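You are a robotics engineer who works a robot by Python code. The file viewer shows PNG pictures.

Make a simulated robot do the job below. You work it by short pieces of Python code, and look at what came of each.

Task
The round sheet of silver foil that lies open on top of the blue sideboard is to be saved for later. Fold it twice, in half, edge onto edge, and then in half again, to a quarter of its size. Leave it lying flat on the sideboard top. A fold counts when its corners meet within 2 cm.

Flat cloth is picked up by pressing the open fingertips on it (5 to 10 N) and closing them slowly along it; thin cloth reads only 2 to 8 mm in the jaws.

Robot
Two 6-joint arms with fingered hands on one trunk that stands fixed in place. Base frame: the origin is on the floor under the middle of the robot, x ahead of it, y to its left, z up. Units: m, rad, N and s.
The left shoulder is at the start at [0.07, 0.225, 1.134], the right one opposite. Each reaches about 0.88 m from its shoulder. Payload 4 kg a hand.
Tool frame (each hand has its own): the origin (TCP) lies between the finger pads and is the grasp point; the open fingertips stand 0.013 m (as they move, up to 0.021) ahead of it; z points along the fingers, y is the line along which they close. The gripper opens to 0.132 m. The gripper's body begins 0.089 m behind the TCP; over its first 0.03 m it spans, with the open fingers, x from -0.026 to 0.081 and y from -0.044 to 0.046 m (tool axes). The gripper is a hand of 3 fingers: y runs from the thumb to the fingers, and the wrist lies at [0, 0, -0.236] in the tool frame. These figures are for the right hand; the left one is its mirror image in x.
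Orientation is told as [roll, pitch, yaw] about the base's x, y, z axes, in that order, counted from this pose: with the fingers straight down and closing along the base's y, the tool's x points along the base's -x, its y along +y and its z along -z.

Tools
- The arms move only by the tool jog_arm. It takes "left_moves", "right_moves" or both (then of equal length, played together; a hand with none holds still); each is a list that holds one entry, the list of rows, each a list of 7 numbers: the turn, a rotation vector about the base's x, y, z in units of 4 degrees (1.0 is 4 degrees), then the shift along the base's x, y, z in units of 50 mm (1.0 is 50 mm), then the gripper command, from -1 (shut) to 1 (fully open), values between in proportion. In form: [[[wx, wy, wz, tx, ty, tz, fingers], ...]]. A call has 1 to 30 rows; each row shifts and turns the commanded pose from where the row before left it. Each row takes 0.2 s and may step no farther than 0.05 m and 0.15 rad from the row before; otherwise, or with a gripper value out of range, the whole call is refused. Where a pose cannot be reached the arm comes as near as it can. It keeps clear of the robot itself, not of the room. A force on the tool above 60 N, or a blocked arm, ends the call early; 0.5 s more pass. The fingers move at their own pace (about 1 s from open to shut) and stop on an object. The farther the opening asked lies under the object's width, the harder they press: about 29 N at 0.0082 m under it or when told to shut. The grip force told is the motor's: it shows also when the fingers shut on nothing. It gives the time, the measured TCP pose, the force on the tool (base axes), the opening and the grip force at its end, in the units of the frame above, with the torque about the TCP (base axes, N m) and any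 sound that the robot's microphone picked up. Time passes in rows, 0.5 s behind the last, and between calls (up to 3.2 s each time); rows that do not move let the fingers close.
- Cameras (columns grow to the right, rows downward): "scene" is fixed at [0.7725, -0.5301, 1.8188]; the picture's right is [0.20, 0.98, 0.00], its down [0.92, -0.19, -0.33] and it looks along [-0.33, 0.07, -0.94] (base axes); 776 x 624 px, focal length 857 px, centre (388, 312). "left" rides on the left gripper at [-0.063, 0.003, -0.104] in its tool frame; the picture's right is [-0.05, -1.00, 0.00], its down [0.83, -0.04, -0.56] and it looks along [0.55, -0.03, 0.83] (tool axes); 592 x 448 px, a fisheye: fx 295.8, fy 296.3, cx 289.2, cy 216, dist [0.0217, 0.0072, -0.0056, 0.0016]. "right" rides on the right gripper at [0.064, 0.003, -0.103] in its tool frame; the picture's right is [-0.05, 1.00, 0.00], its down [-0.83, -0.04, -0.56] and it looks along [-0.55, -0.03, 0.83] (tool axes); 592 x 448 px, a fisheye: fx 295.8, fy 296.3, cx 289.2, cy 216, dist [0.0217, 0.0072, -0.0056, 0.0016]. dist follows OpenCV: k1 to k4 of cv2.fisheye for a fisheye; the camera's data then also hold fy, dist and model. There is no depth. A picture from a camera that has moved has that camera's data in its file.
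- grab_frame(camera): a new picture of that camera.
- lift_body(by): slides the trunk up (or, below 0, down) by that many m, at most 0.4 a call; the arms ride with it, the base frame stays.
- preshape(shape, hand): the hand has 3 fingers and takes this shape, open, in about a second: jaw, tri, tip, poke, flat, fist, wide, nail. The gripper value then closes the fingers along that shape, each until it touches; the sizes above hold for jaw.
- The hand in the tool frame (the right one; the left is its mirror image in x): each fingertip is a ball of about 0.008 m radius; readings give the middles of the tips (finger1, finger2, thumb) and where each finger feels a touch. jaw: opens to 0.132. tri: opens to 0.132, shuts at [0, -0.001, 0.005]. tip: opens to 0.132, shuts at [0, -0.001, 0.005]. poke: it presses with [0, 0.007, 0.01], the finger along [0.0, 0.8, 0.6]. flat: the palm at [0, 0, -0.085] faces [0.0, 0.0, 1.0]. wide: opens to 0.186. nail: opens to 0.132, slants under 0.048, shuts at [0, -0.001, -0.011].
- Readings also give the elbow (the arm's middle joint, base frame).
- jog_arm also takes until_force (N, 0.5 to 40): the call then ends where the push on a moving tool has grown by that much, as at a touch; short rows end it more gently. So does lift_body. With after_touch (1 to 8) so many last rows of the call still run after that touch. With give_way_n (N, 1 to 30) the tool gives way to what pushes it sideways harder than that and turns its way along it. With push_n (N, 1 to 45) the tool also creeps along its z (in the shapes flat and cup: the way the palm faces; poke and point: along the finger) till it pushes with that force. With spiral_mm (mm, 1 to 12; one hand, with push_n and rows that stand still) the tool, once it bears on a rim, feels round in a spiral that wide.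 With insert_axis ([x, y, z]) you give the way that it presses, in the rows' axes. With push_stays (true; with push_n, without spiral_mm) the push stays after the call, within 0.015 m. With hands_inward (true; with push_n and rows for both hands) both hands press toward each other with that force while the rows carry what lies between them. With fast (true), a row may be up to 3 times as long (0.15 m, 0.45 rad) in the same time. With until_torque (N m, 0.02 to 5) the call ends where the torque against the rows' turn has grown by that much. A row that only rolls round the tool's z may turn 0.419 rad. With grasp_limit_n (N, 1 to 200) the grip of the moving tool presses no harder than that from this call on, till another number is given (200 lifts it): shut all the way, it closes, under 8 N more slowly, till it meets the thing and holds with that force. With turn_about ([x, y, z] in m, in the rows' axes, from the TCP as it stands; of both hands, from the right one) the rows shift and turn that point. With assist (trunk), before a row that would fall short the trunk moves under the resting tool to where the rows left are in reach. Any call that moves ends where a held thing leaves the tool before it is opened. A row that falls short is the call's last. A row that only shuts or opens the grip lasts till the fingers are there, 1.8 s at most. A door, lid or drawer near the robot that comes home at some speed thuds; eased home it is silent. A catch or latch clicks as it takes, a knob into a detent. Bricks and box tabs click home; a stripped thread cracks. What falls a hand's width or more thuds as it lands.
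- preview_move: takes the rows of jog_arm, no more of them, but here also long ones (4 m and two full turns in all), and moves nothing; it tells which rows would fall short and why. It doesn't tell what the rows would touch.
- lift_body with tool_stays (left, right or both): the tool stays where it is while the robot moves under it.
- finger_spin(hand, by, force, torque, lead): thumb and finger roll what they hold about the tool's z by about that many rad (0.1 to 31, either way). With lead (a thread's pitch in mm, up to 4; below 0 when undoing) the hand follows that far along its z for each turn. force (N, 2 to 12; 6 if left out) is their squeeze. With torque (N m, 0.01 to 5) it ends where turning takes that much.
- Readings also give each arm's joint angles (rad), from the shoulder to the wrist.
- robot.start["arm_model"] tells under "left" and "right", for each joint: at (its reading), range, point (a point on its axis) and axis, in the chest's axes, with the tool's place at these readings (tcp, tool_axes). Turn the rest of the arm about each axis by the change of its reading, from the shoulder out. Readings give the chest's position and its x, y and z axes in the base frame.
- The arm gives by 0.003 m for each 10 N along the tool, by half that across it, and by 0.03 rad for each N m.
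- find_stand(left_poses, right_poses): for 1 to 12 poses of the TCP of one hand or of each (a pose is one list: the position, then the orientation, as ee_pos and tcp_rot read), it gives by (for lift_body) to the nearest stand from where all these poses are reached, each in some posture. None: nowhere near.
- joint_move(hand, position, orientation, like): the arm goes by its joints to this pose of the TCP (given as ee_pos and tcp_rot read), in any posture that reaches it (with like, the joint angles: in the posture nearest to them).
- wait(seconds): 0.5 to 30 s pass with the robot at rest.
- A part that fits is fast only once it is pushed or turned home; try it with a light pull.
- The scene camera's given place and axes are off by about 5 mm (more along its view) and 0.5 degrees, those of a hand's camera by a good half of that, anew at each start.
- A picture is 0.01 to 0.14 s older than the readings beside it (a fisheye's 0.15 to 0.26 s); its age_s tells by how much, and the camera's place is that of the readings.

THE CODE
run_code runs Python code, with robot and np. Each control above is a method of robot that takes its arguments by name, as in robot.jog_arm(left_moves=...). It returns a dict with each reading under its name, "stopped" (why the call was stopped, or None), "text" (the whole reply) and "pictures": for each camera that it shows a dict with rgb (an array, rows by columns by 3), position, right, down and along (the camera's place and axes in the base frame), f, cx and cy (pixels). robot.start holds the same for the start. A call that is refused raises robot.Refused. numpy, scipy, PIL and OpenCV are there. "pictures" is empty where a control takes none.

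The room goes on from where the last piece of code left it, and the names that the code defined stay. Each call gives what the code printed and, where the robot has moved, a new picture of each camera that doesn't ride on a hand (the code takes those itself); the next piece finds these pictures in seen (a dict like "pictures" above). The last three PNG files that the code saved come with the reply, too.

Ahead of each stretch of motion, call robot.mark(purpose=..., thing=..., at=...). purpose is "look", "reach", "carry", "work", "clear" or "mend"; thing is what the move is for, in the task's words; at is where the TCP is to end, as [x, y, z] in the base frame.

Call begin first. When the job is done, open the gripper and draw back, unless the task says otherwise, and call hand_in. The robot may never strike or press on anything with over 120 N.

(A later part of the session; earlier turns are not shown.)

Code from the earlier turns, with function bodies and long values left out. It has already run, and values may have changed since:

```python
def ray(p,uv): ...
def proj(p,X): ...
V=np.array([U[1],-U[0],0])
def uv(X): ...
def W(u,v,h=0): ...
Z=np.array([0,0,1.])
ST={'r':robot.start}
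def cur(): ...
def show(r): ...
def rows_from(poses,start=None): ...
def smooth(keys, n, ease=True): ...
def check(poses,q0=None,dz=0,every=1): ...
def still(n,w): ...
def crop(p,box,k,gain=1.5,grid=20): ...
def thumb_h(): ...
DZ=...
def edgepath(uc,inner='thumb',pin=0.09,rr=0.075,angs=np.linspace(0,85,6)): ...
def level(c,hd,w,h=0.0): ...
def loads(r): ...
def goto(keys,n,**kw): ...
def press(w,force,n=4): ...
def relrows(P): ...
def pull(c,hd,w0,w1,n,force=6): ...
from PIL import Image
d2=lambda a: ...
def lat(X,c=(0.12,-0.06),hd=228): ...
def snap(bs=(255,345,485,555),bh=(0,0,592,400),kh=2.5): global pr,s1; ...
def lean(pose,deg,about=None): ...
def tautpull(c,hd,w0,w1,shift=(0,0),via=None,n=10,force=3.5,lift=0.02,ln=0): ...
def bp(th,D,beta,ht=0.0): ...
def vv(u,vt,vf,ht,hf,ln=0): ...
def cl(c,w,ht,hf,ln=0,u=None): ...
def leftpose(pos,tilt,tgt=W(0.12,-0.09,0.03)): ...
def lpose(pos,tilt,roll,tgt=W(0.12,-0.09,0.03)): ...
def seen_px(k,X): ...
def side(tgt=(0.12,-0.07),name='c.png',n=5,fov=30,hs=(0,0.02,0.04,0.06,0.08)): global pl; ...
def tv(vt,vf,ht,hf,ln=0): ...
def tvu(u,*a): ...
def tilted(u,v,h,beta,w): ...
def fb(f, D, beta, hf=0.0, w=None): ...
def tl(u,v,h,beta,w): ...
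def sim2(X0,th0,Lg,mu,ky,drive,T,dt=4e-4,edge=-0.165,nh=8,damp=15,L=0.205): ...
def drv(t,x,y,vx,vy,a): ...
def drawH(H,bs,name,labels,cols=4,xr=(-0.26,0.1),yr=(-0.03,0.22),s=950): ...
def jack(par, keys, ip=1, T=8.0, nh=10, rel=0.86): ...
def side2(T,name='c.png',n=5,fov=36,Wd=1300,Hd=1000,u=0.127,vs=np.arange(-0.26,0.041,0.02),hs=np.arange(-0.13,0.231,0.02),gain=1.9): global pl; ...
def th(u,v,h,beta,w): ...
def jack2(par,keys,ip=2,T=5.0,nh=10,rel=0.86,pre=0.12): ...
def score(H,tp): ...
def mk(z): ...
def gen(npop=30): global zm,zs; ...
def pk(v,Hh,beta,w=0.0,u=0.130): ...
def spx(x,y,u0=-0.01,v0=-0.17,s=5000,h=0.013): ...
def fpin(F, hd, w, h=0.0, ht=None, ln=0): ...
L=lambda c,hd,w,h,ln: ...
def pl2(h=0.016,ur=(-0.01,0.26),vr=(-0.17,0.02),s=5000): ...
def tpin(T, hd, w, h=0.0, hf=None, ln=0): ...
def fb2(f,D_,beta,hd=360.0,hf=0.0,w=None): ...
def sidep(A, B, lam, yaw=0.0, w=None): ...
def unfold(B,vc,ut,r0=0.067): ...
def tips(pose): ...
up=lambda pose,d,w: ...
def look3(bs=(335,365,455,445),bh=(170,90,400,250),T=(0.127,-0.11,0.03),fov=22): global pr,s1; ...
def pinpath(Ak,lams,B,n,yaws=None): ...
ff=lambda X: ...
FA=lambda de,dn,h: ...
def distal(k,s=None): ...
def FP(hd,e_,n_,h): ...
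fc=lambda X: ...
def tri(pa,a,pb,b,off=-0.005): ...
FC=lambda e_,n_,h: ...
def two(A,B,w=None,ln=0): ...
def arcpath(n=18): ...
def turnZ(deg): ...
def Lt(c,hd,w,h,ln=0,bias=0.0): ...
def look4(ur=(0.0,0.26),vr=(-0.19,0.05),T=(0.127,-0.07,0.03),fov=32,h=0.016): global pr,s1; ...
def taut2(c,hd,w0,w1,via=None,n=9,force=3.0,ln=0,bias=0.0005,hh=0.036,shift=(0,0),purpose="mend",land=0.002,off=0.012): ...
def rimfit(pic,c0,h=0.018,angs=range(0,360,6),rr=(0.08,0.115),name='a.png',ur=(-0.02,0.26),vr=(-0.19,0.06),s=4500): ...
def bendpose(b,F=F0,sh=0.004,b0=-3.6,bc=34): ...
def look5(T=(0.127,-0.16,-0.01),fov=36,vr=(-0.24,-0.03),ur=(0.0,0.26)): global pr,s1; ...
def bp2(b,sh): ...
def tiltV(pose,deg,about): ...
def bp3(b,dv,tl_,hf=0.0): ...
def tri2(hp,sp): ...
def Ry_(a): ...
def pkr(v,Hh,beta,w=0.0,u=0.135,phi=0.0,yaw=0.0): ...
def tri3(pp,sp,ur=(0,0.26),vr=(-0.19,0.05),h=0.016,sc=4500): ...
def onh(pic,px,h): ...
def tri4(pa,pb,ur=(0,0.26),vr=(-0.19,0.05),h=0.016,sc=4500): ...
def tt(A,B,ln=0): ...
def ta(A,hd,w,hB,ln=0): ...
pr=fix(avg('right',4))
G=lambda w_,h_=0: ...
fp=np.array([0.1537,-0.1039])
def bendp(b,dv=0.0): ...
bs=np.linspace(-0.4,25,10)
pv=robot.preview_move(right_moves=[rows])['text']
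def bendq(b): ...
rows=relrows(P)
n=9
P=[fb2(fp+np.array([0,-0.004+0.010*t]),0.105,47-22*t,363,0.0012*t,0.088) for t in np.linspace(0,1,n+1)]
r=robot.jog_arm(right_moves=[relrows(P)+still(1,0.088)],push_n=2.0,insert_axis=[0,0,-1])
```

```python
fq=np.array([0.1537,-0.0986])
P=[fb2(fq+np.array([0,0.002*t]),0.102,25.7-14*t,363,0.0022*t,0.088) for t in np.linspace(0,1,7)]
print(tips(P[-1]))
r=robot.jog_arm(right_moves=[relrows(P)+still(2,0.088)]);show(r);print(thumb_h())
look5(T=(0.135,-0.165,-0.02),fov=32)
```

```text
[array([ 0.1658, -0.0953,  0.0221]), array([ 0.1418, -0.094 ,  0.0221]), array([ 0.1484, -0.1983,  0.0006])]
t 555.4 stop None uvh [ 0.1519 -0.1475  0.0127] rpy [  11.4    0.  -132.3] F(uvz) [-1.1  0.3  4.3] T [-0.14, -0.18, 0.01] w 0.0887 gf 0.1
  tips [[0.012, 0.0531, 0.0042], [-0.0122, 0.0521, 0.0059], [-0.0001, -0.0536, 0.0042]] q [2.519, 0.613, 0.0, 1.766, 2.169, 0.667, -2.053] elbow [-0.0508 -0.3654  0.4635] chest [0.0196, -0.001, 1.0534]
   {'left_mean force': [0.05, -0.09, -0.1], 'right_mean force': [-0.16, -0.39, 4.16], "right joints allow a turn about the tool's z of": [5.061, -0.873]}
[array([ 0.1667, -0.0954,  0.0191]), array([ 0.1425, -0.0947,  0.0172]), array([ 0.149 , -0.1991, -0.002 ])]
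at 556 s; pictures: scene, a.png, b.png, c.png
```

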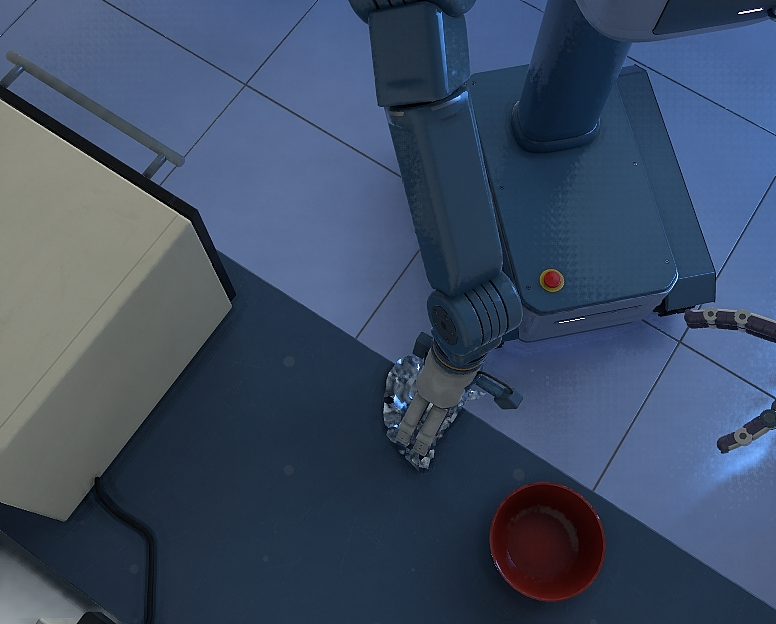

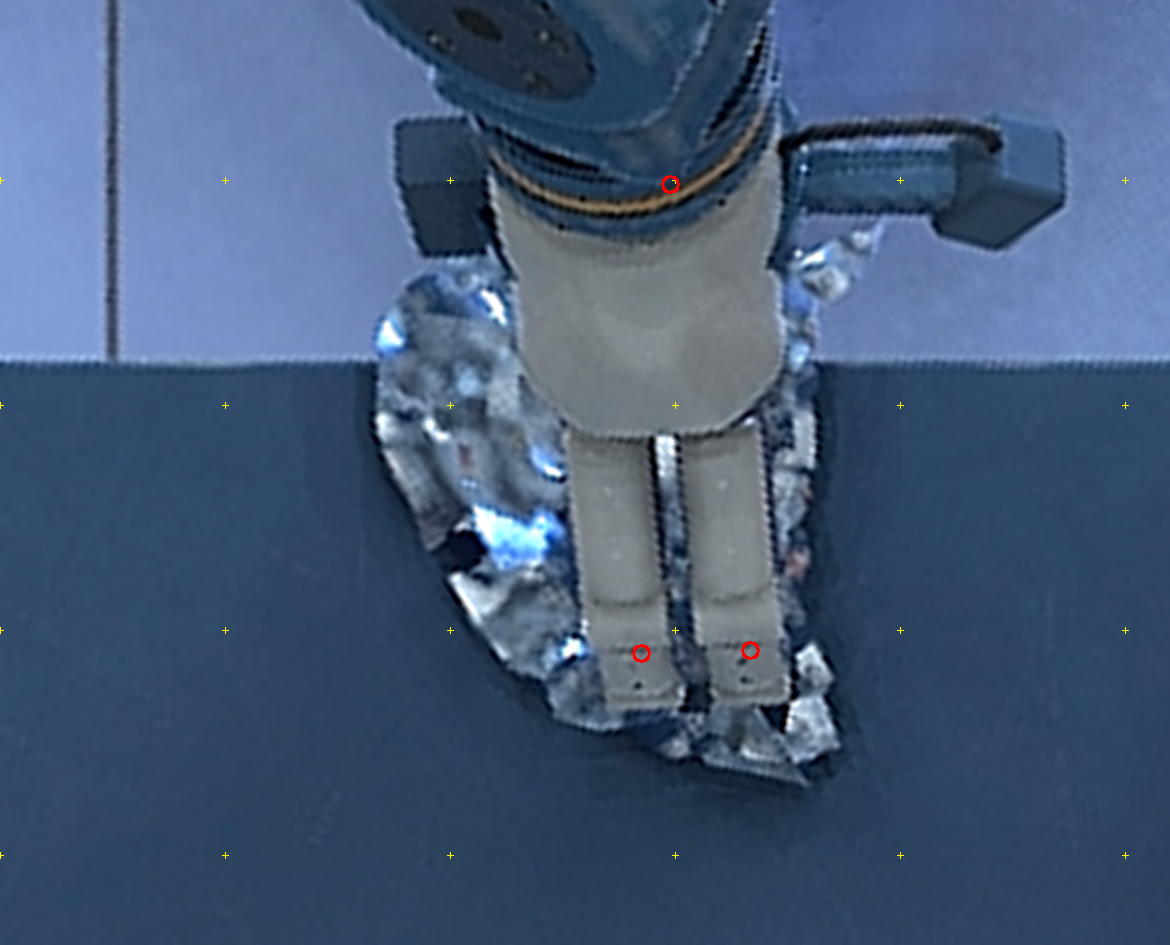

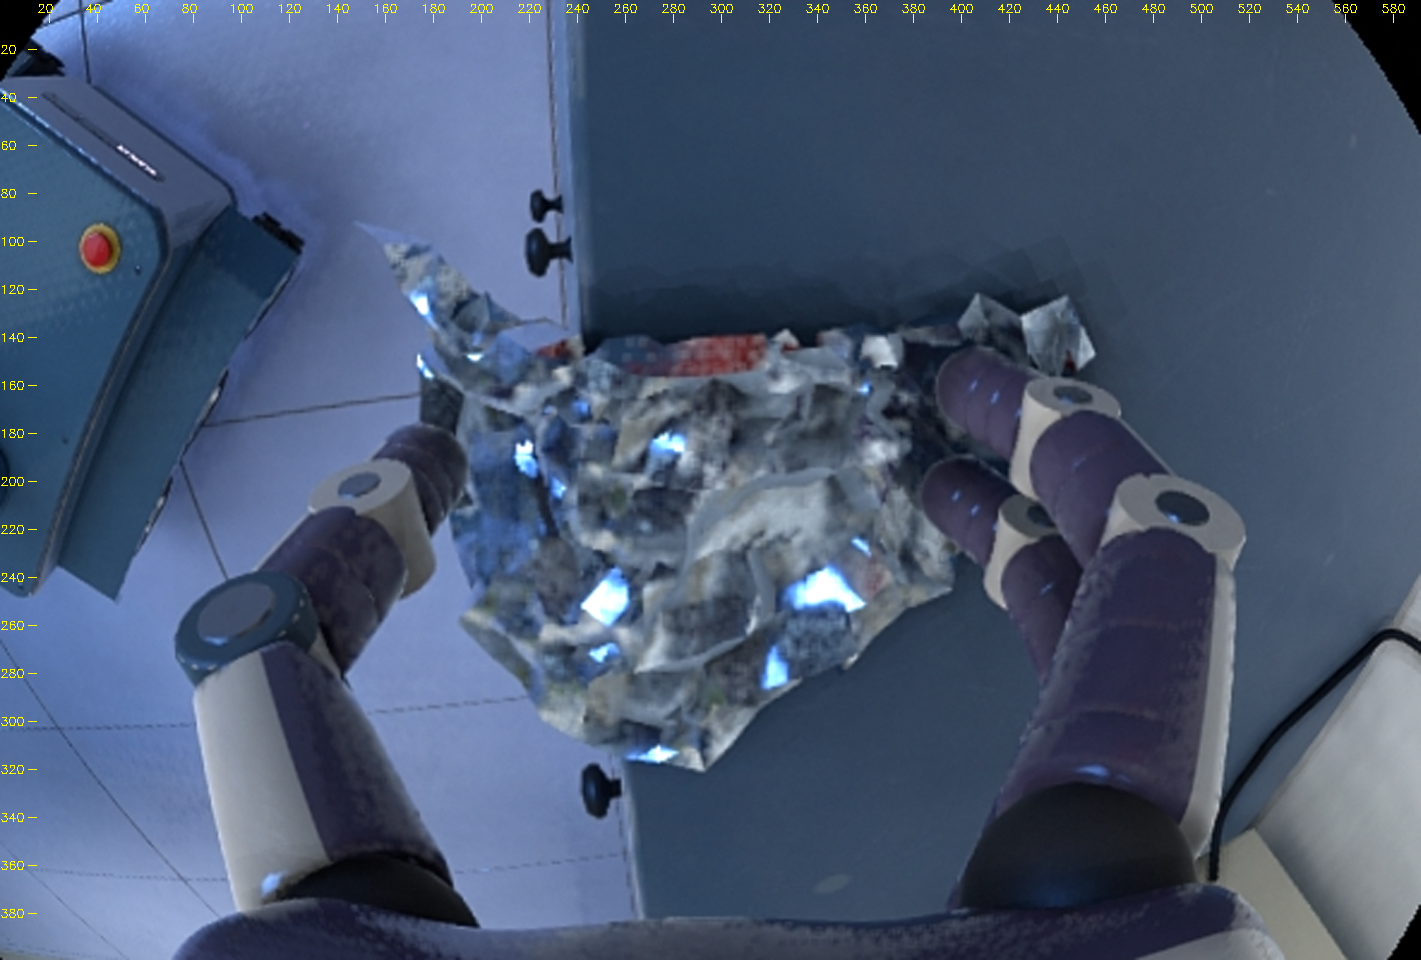

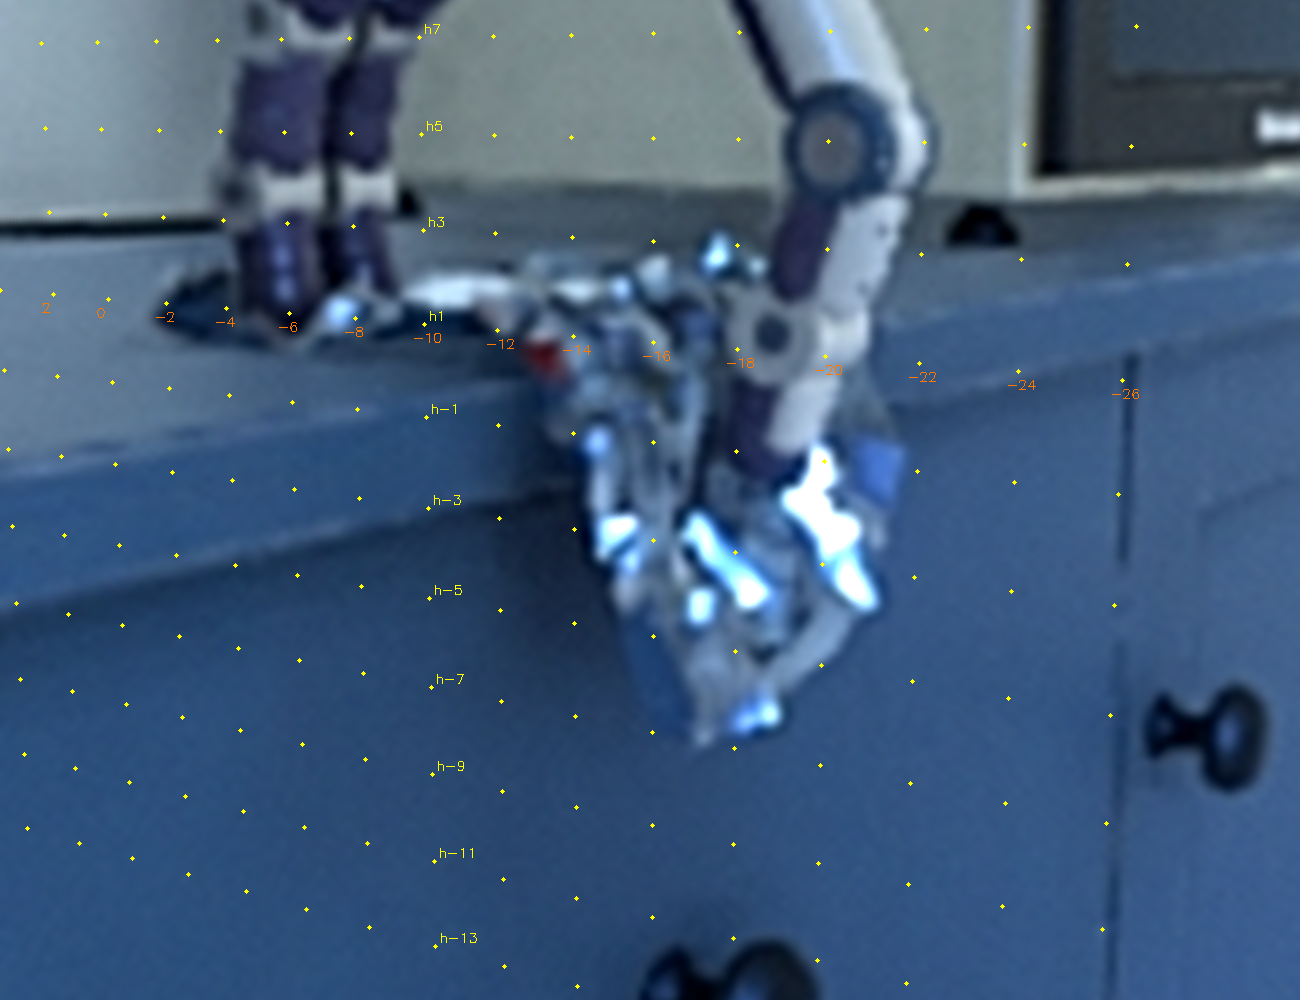

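```python
p0,Ra=cur()
robot.mark(purpose="reach",thing="hanging half of the foil",at=list(map(float,th(0.155,-0.19,-0.05,95,0.058)[0])))
P=[(p0,Ra,0.088)]+[(p0+Z*dz_-V*dv_,Ra,0.088) for dz_,dv_ in ((0.003,0),(0.006,0),(0.010,0.001),(0.015,0.003))]
r=robot.jog_arm(right_moves=[relrows(P)]);show(r);print(thumb_h())
look5(T=(0.135,-0.165,-0.02),fov=32)
```

```text
t 556.7 stop None uvh [ 0.1508 -0.1515  0.0263] rpy [  10.9   -0.2 -132.2] F(uvz) [-0.9 -0.2 -0.9] T [0.0, 0.01, 0.03] w 0.0871 gf 0.0
  tips [[0.0127, 0.0511, 0.0046], [-0.0122, 0.0521, 0.0059], [-0.0001, -0.0536, 0.0042]] q [2.555, 0.616, 0.0, 1.775, 2.187, 0.702, -2.068] elbow [-0.0558 -0.3692  0.4689] chest [0.0196, -0.0008, 1.0542]
   {"right joints allow a turn about the tool's z of": [5.061, -0.873]}
[array([ 0.1663, -0.1013,  0.0314]), array([ 0.1415, -0.0987,  0.0304]), array([ 0.1478, -0.2033,  0.0121])]
at 557 s; pictures: scene, a.png, b.png, c.png
```

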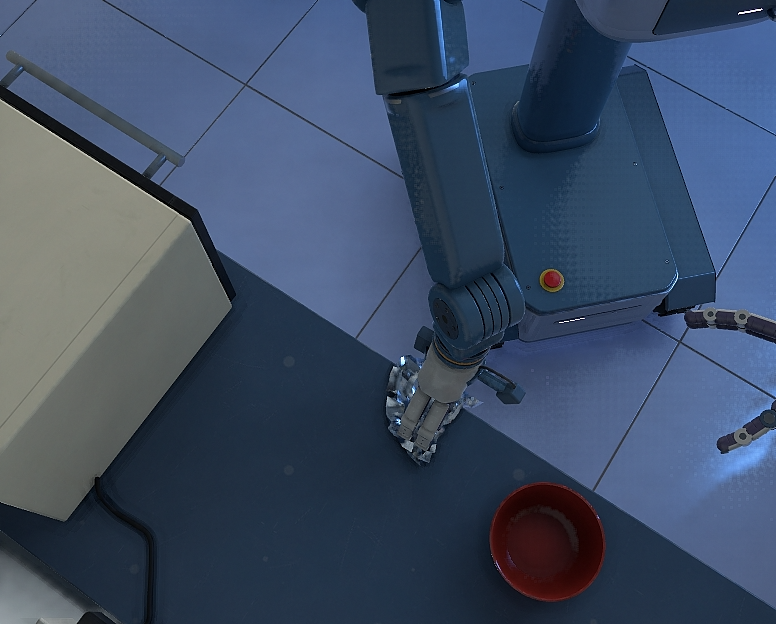

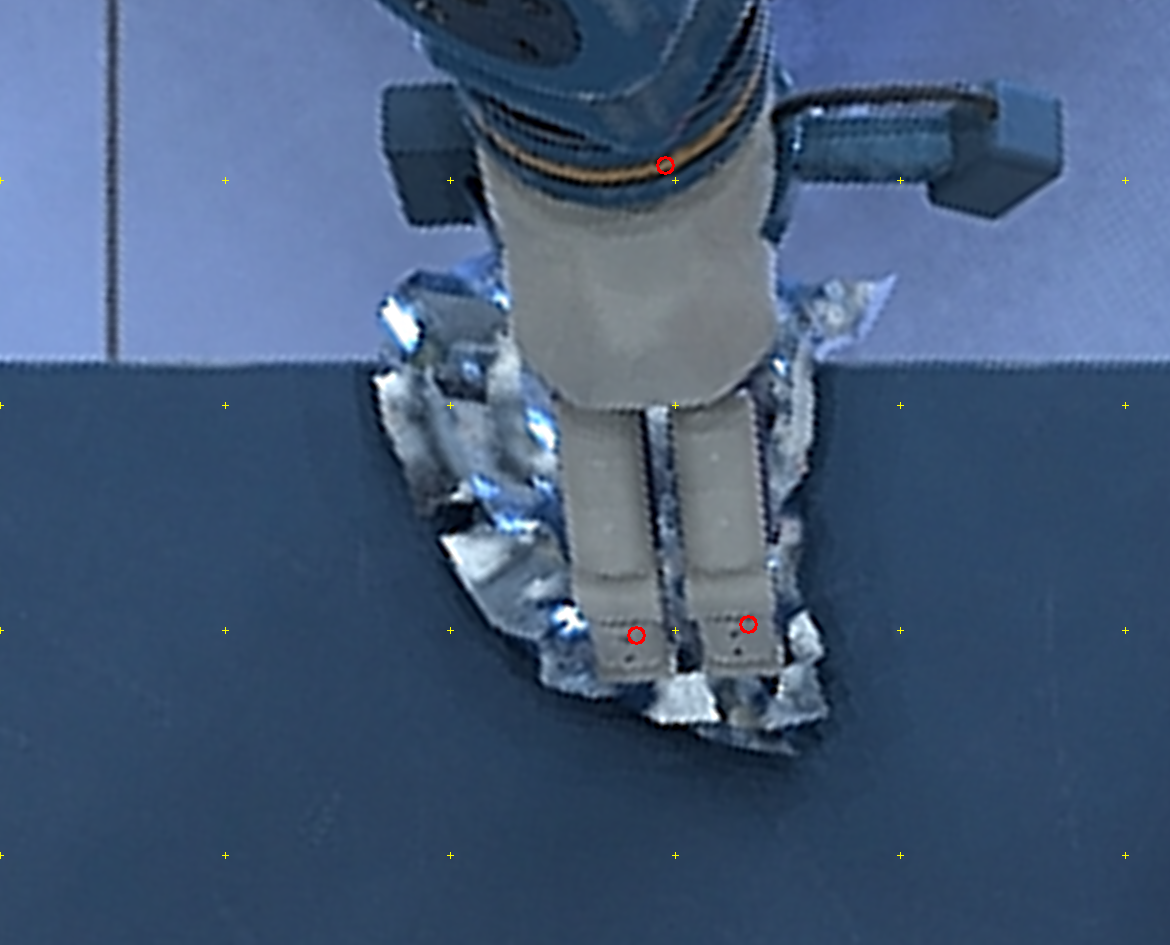

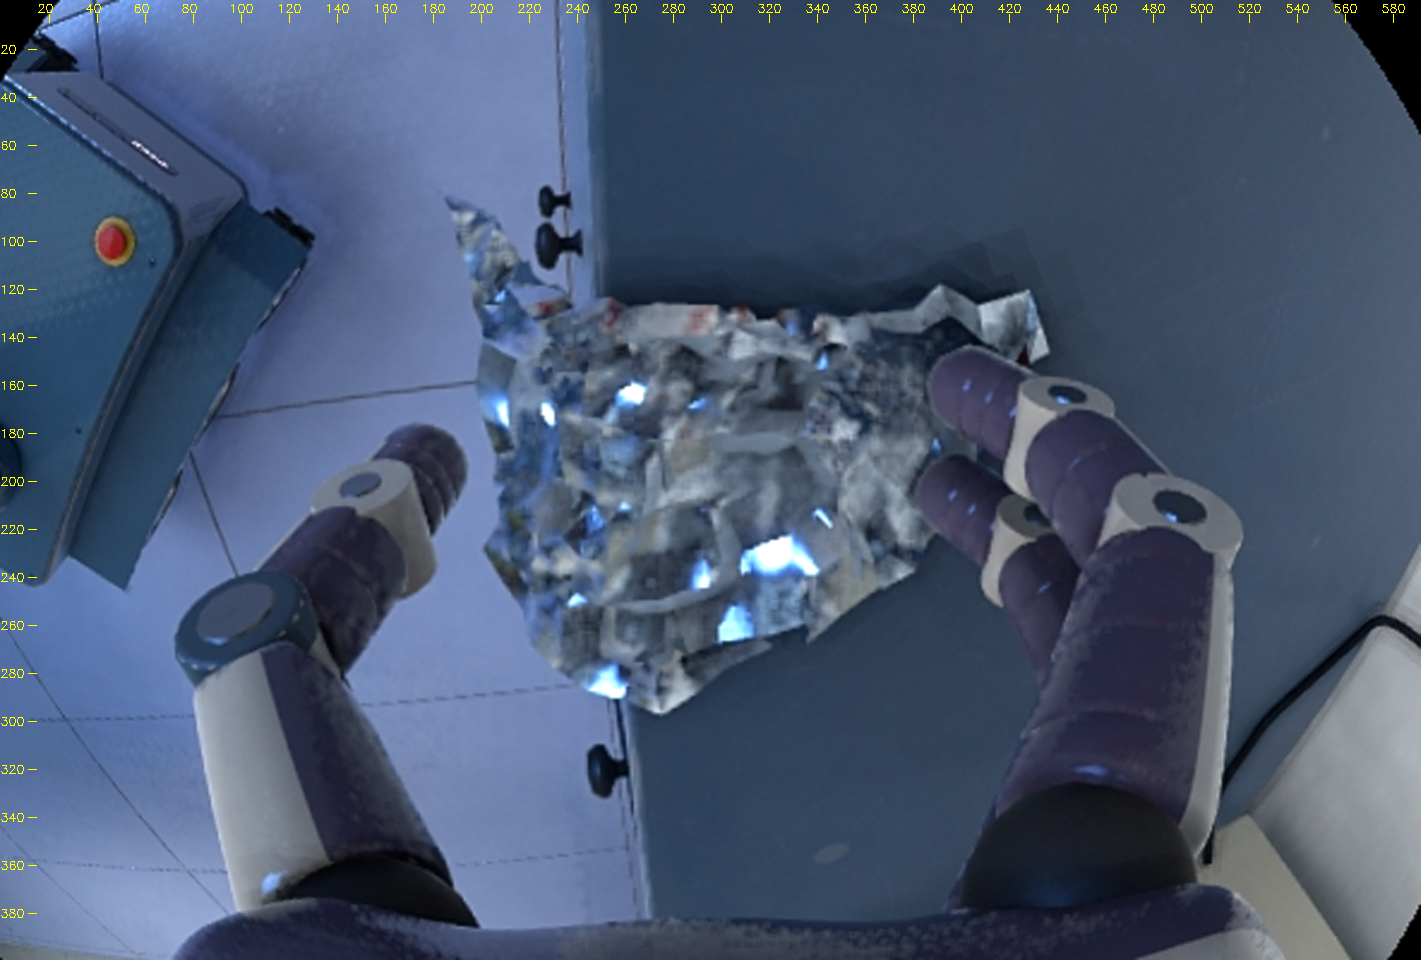

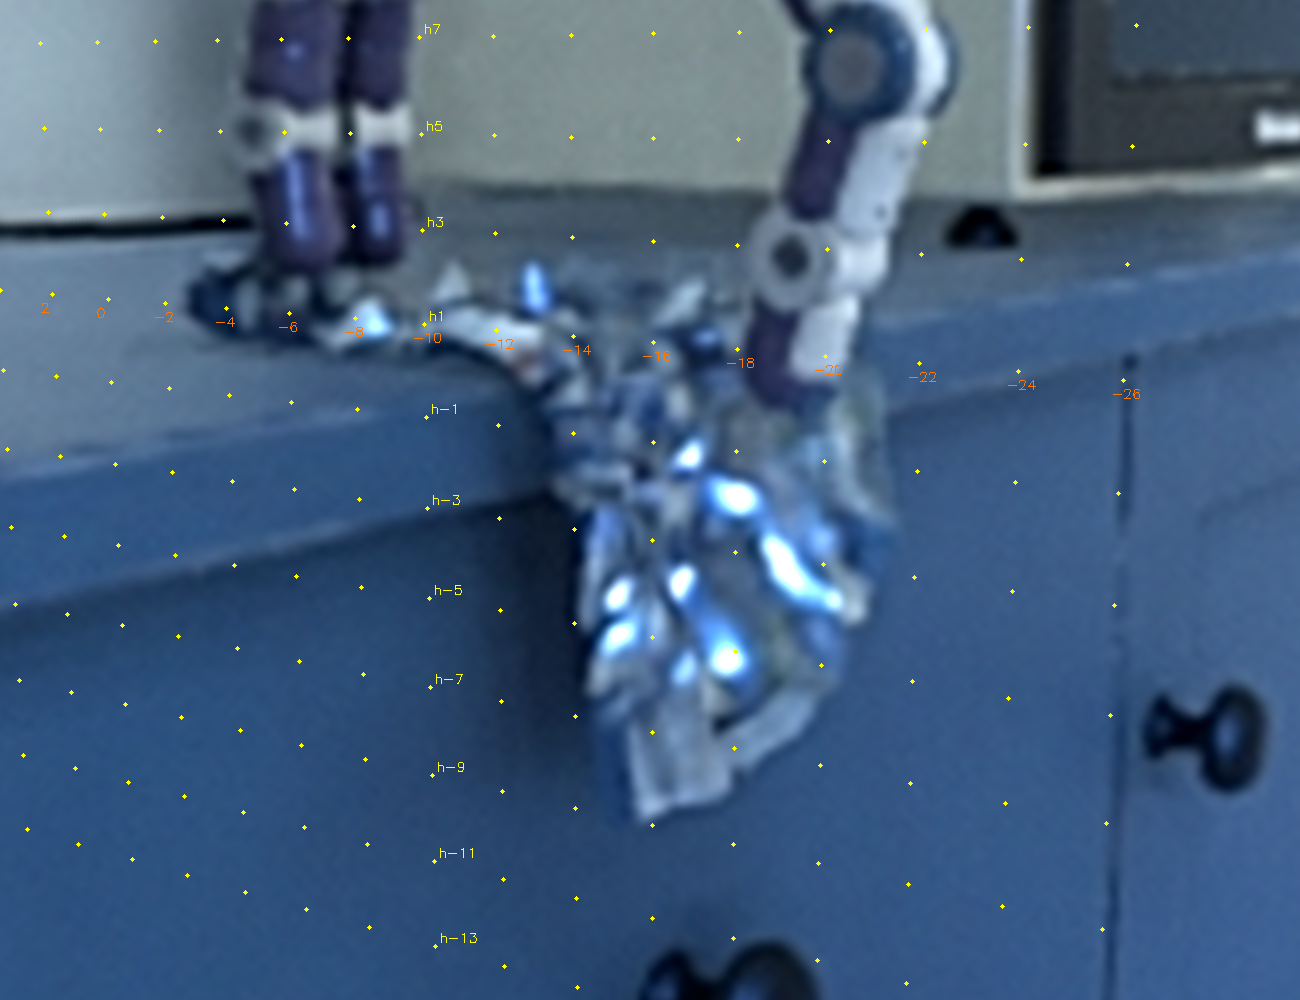

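```python
print(tri3((895,275),(640,820),vr=(-0.24,-0.03)))
uh=0.156
K=[(cur()[0],cur()[1],0.088),th(0.150,-0.216,0.008,30,0.088),th(0.153,-0.237,-0.022,60,0.088),th(uh,-0.238,-0.064,85,0.088),th(uh,-0.226,-0.090,97,0.088)]
P=smooth(K,22)
check(P,dz=DZ,every=7)
rows=rows_from(P);pv=robot.preview_move(right_moves=[rows])['text'];print(pv[:60])
if pv.startswith('every'):
    r=robot.jog_arm(right_moves=[rows]);show(r);print(thumb_h())
    look5(T=(0.145,-0.18,-0.03),fov=32)
```

```text
(array([ 0.1958, -0.2038, -0.0623]), array([ 0.1943, -0.2055, -0.0618]))
0 [ 0.1506 -0.1536  0.0284] [ 2.58  0.62  1.82  2.1   0.68 -1.98] err 0.0 0.0 elb [-0.04 -0.36  0.47] wr [ 0.15 -0.21  0.26] oven 0.254
7 [ 0.1504 -0.1842  0.0366] [ 2.61  0.47  2.24  1.05  0.75 -0.75] err 0.0 0.0 elb [-0.01 -0.38  0.49] wr [ 0.15 -0.33  0.22] oven 0.3
14 [ 0.155  -0.2301  0.0099] [ 2.1  -0.2   2.34  0.88  1.37  0.28] err 0.0 0.0 elb [ 0.22 -0.45  0.39] wr [ 0.15 -0.46  0.08] oven 0.342
21 [ 0.156  -0.2364 -0.0379] [ 1.61 -0.15  1.97  1.02  1.9   0.33] err 0.0 0.0 elb [ 0.23 -0.42  0.24] wr [ 0.16 -0.47 -0.07] oven 0.352
every row is in reach
right fingertips at the last pose, as 
t 561.6 stop None uvh [ 0.1573 -0.2348 -0.0378] rpy [  96.9   -0.1 -135.2] F(uvz) [0.1 0.8 0.5] T [0.04, -0.04, 0.0] w 0.0871 gf 0.1
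  tips [[0.0127, 0.0511, 0.0046], [-0.0122, 0.0521, 0.0059], [-0.0001, -0.0536, 0.0042]] q [1.614, -0.148, 0.0, 1.972, 1.011, 1.904, 0.323] elbow [ 0.2143 -0.4348  0.2463] chest [0.02, -0.001, 1.0542]
   {"right joints allow a turn about the tool's z of": [2.618, -3.142]}
[array([ 0.17  , -0.2365,  0.0135]), array([ 0.1451, -0.2352,  0.0146]), array([ 0.1572, -0.2242, -0.0905])]
at 562 s; pictures: scene, a.png, b.png, c.png
```

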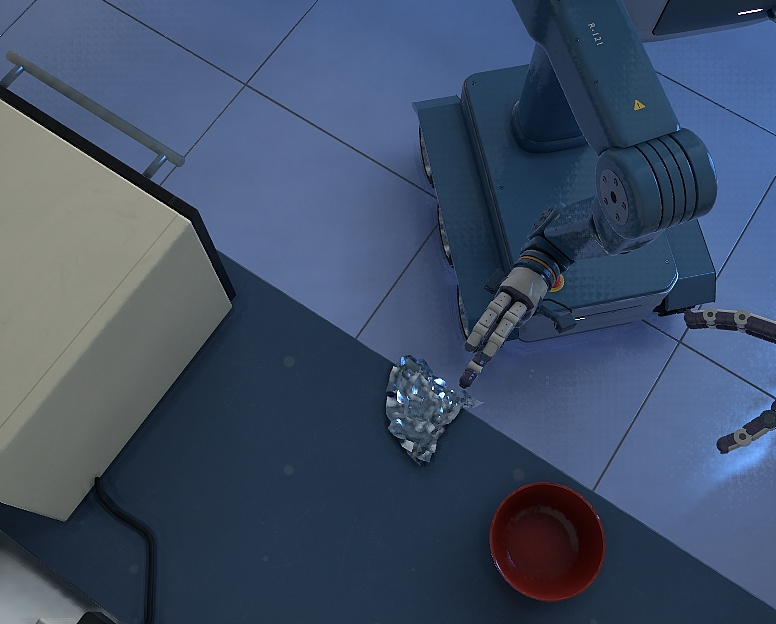

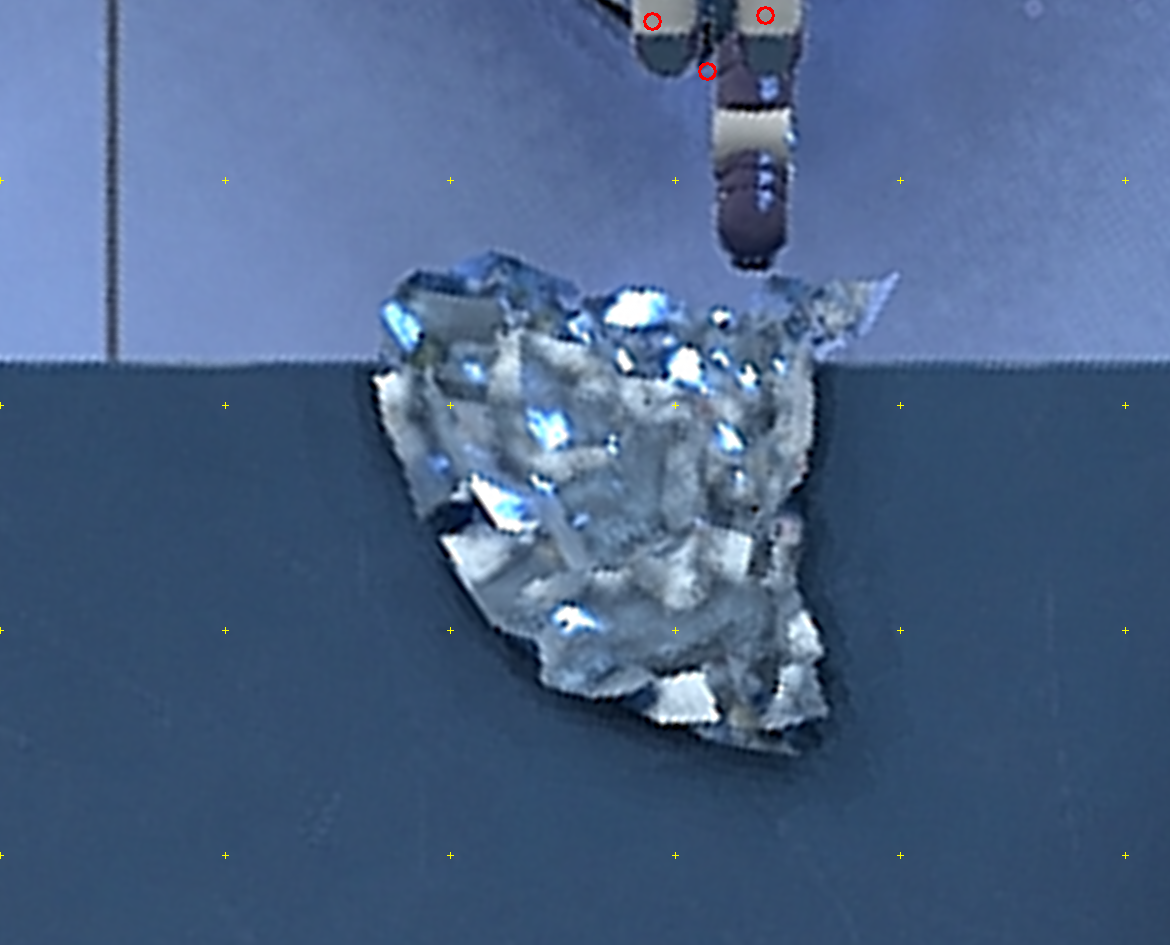

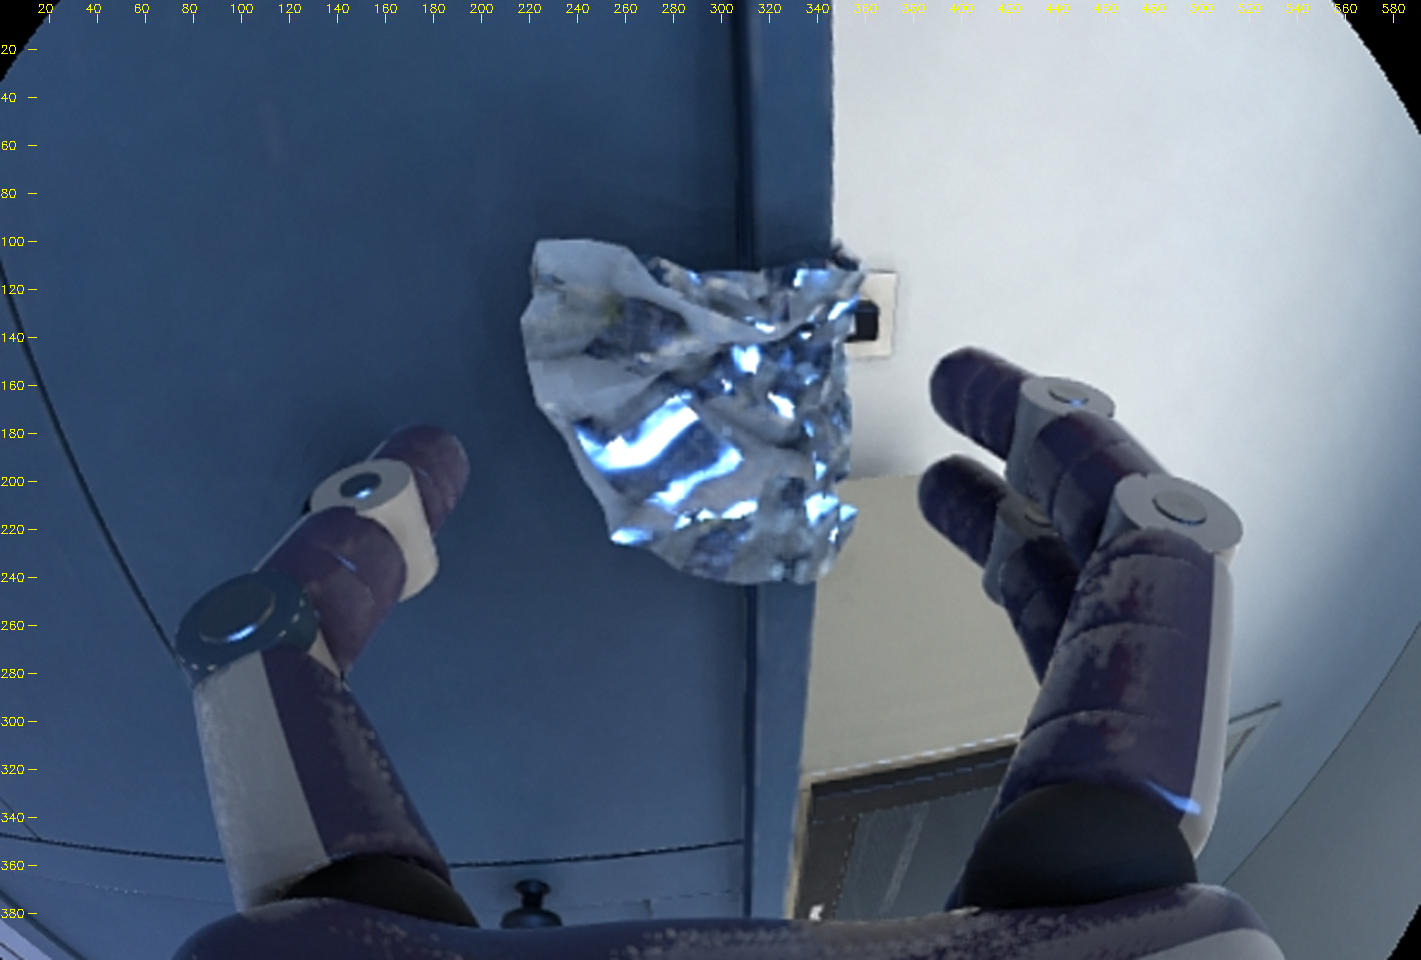

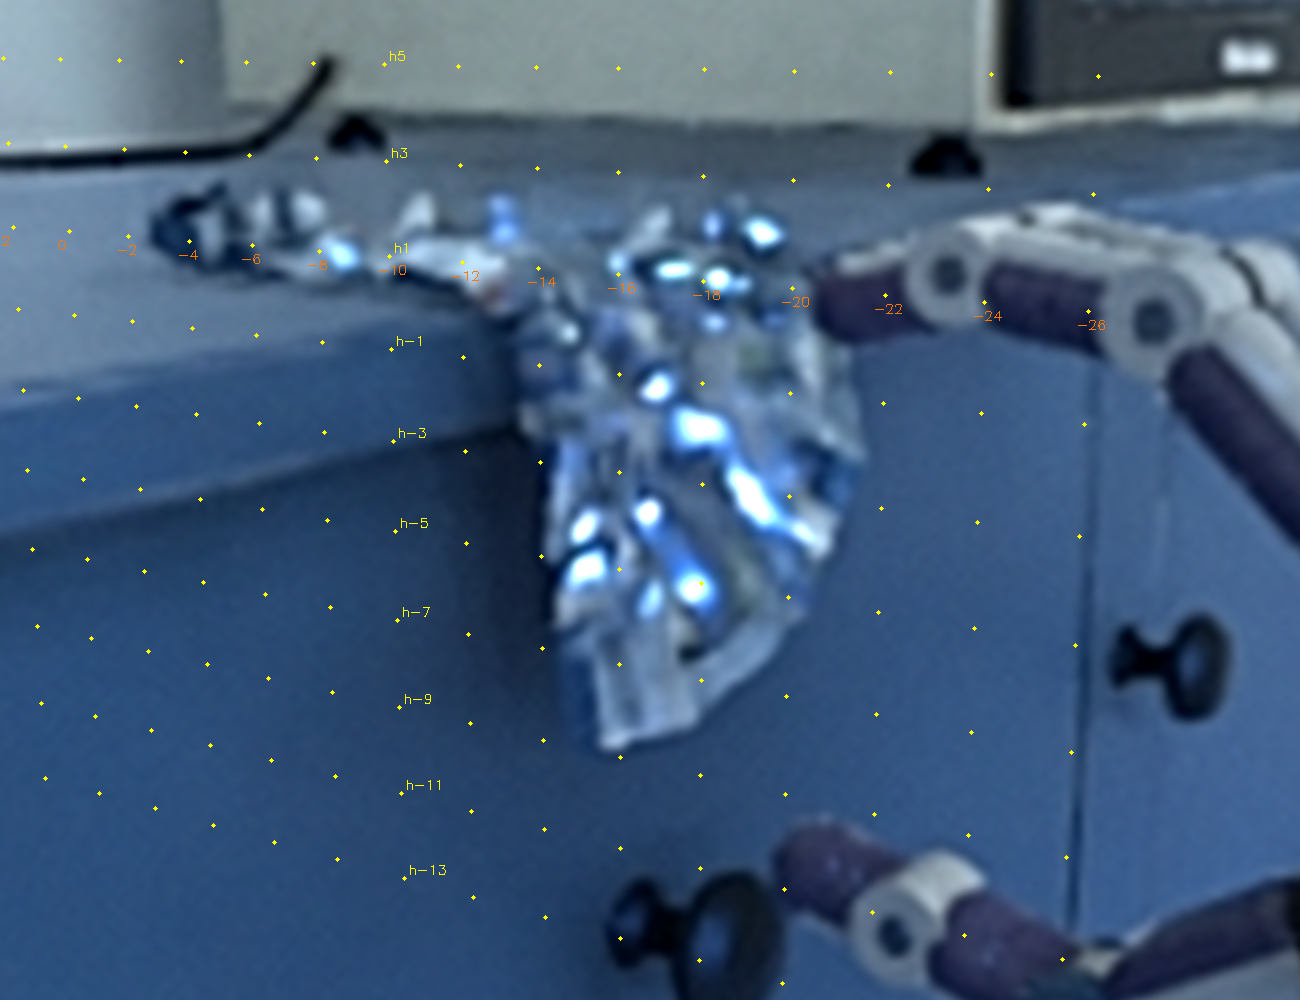

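```python
for hp,sp in [((223,100),(607,748)),((217,133),(640,745)),((219,148),(690,725)),((223,168),(705,712)),((236,183),(760,665)),((244,200),(800,615)),((255,225),(825,550)),((176,193),(815,865))]:
    print(hp,sp,tri2(hp,sp))
def onv(pic,px,v):
    o=np.array(pic['position']);d=ray(pic,np.array(px,float));t=(v-uv(o)[0][1])/(d@V);return uv(o+t[:,None]*d)
print(onv(pr,[(223,100),(217,133),(219,148),(223,168),(236,183),(244,200),(255,225)],-0.198))
print(proj(pr,np.array([W(0.1572,-0.2242,-0.0905)])))
Image.fromarray(crop(pr,(190,80,380,260),6,1.4)).save('b.png')
side2((0.16,-0.19,-0.04),fov=18,n=8,u=0.16)
```

```text
(223, 100) (607, 748) (array([ 0.1924, -0.2036, -0.0641]), array([ 0.1917, -0.2035, -0.0622]))
(217, 133) (640, 745) (array([ 0.1758, -0.1987, -0.0697]), array([ 0.1748, -0.1986, -0.0672]))
(219, 148) (690, 725) (array([ 0.1702, -0.205 , -0.0689]), array([ 0.1683, -0.2049, -0.064 ]))
(223, 168) (705, 712) (array([ 0.1575, -0.2   , -0.0694]), array([ 0.1561, -0.2001, -0.0656]))
(236, 183) (760, 665) (array([ 0.1518, -0.2071, -0.0632]), array([ 0.1493, -0.2077, -0.057 ]))
(244, 200) (800, 615) (array([ 0.1421, -0.2078, -0.0605]), array([ 0.1379, -0.2092, -0.0497]))
(255, 225) (825, 550) (array([ 0.1185, -0.1968, -0.0574]), array([ 0.1129, -0.1998, -0.0433]))
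(176, 193) (815, 865) (array([ 0.16  , -0.2263, -0.0878]), array([ 0.1602, -0.2264, -0.0884]))
[[ 0.1914 -0.198  -0.0647]
 [ 0.1756 -0.198  -0.0698]
 [ 0.1677 -0.198  -0.07  ]
 [ 0.1567 -0.198  -0.0697]
 [ 0.1473 -0.198  -0.0642]
 [ 0.1365 -0.198  -0.0613]
 [ 0.1193 -0.198  -0.0573]]
[[172.90647603 196.88636067]]
at 562 s; pictures: b.png, c.png
```

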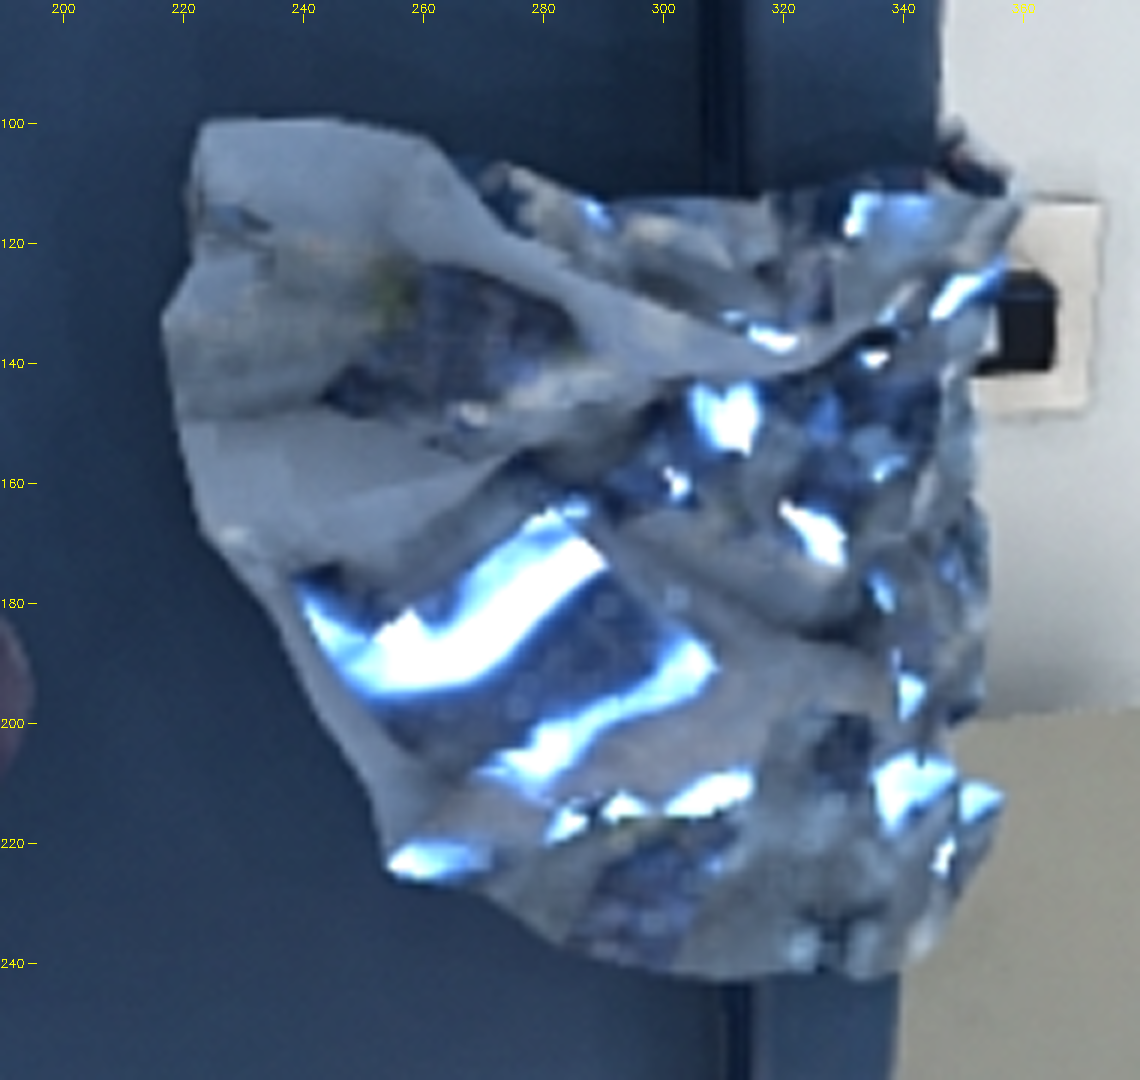

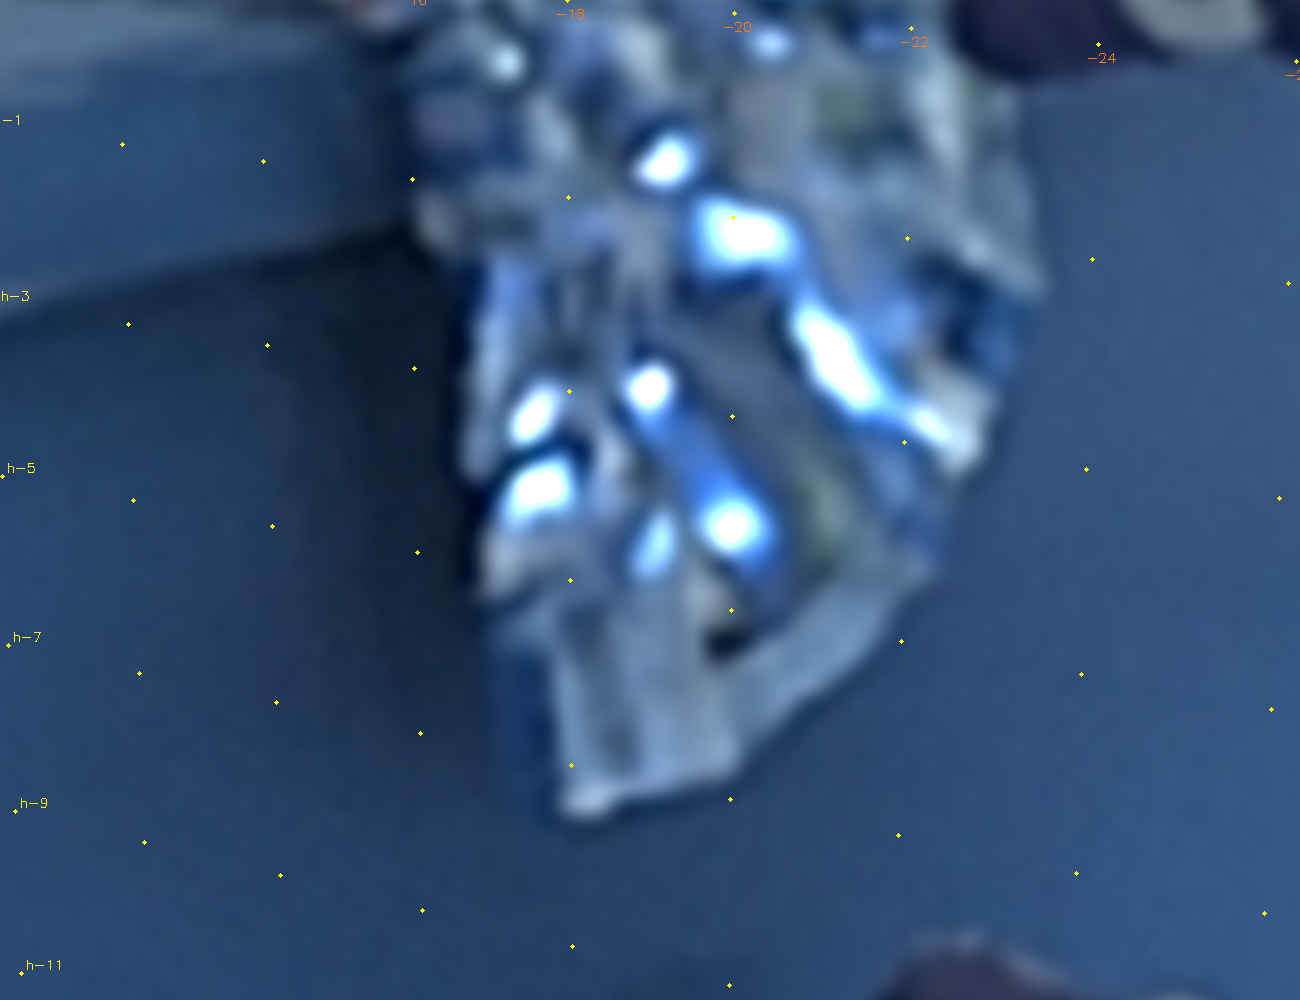

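```python
uh=0.158
keys=[(-0.212,-0.089,0.092),(-0.200,-0.088,0.096),(-0.188,-0.087,0.096),(-0.178,-0.086,0.096),(-0.1725,-0.084,0.096),(-0.1715,-0.080,0.096),(-0.1715,-0.075,0.092),(-0.172,-0.070,0.088),(-0.1725,-0.066,0.084)]
P=[th(uh,v,h,98,w) for v,h,w in keys]
check(P,dz=DZ,every=4)
for p in P[::2]: print(tips(p))
rows=rows_from(P);pv=robot.preview_move(right_moves=[rows])['text'];print(pv[:60])
if pv.startswith('every'):
    r=robot.jog_arm(right_moves=[rows],until_force=3);show(r);ST['w']=0.084;print(thumb_h())
    look5(T=(0.145,-0.18,-0.03),fov=30)
```

```text
0 [ 0.158  -0.2236 -0.0351] [ 1.61 -0.11  1.94  0.98  1.92  0.29] err 0.0 0.0 elb [ 0.22 -0.41  0.24] wr [ 0.16 -0.46 -0.07] oven 0.346
4 [ 0.158  -0.1844 -0.0281] [1.65 0.01 1.9  0.83 1.9  0.2 ] err 0.0 0.0 elb [ 0.2  -0.38  0.25] wr [ 0.16 -0.42 -0.06] oven 0.325
8 [ 0.158  -0.1836 -0.0161] [1.69 0.01 1.94 0.83 1.9  0.2 ] err 0.0 0.0 elb [ 0.2  -0.38  0.27] wr [ 0.16 -0.42 -0.05] oven 0.323
[array([ 0.17  , -0.2263,  0.0201]), array([ 0.146 , -0.2263,  0.0201]), array([ 0.158 , -0.2124, -0.0891])]
[array([ 0.17  , -0.2029,  0.026 ]), array([ 0.146 , -0.2029,  0.026 ]), array([ 0.158 , -0.1884, -0.0871])]
[array([ 0.17  , -0.1874,  0.029 ]), array([ 0.146 , -0.1874,  0.029 ]), array([ 0.158 , -0.1729, -0.0841])]
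[array([ 0.17  , -0.1858,  0.0341]), array([ 0.146 , -0.1858,  0.0341]), array([ 0.158 , -0.1719, -0.0751])]
[array([ 0.17  , -0.1857,  0.0351]), array([ 0.146 , -0.1857,  0.0351]), array([ 0.158 , -0.1729, -0.0661])]
every row is in reach
right fingertips at the last pose, as 
t 565.0 stop None uvh [ 0.157  -0.1844 -0.0163] rpy [  98.1   -0.1 -135.6] F(uvz) [-0.1  0.3  0.7] T [0.04, 0.0, -0.01] w 0.0767 gf 0.0
  tips [[0.0122, 0.0429, 0.0053], [-0.0122, 0.0443, 0.0044], [0.0002, -0.0439, 0.0056]] q [1.688, 0.007, 0.0, 1.939, 0.836, 1.901, 0.197] elbow [ 0.1828 -0.3965  0.2723] chest [0.0199, -0.0009, 1.0542]
   {"right joints allow a turn about the tool's z of": [2.793, -3.142]}
[array([ 0.1693, -0.1852,  0.0269]), array([ 0.1449, -0.1864,  0.0282]), array([ 0.157 , -0.1726, -0.059 ])]
at 565 s; pictures: scene, a.png, b.png, c.png
```

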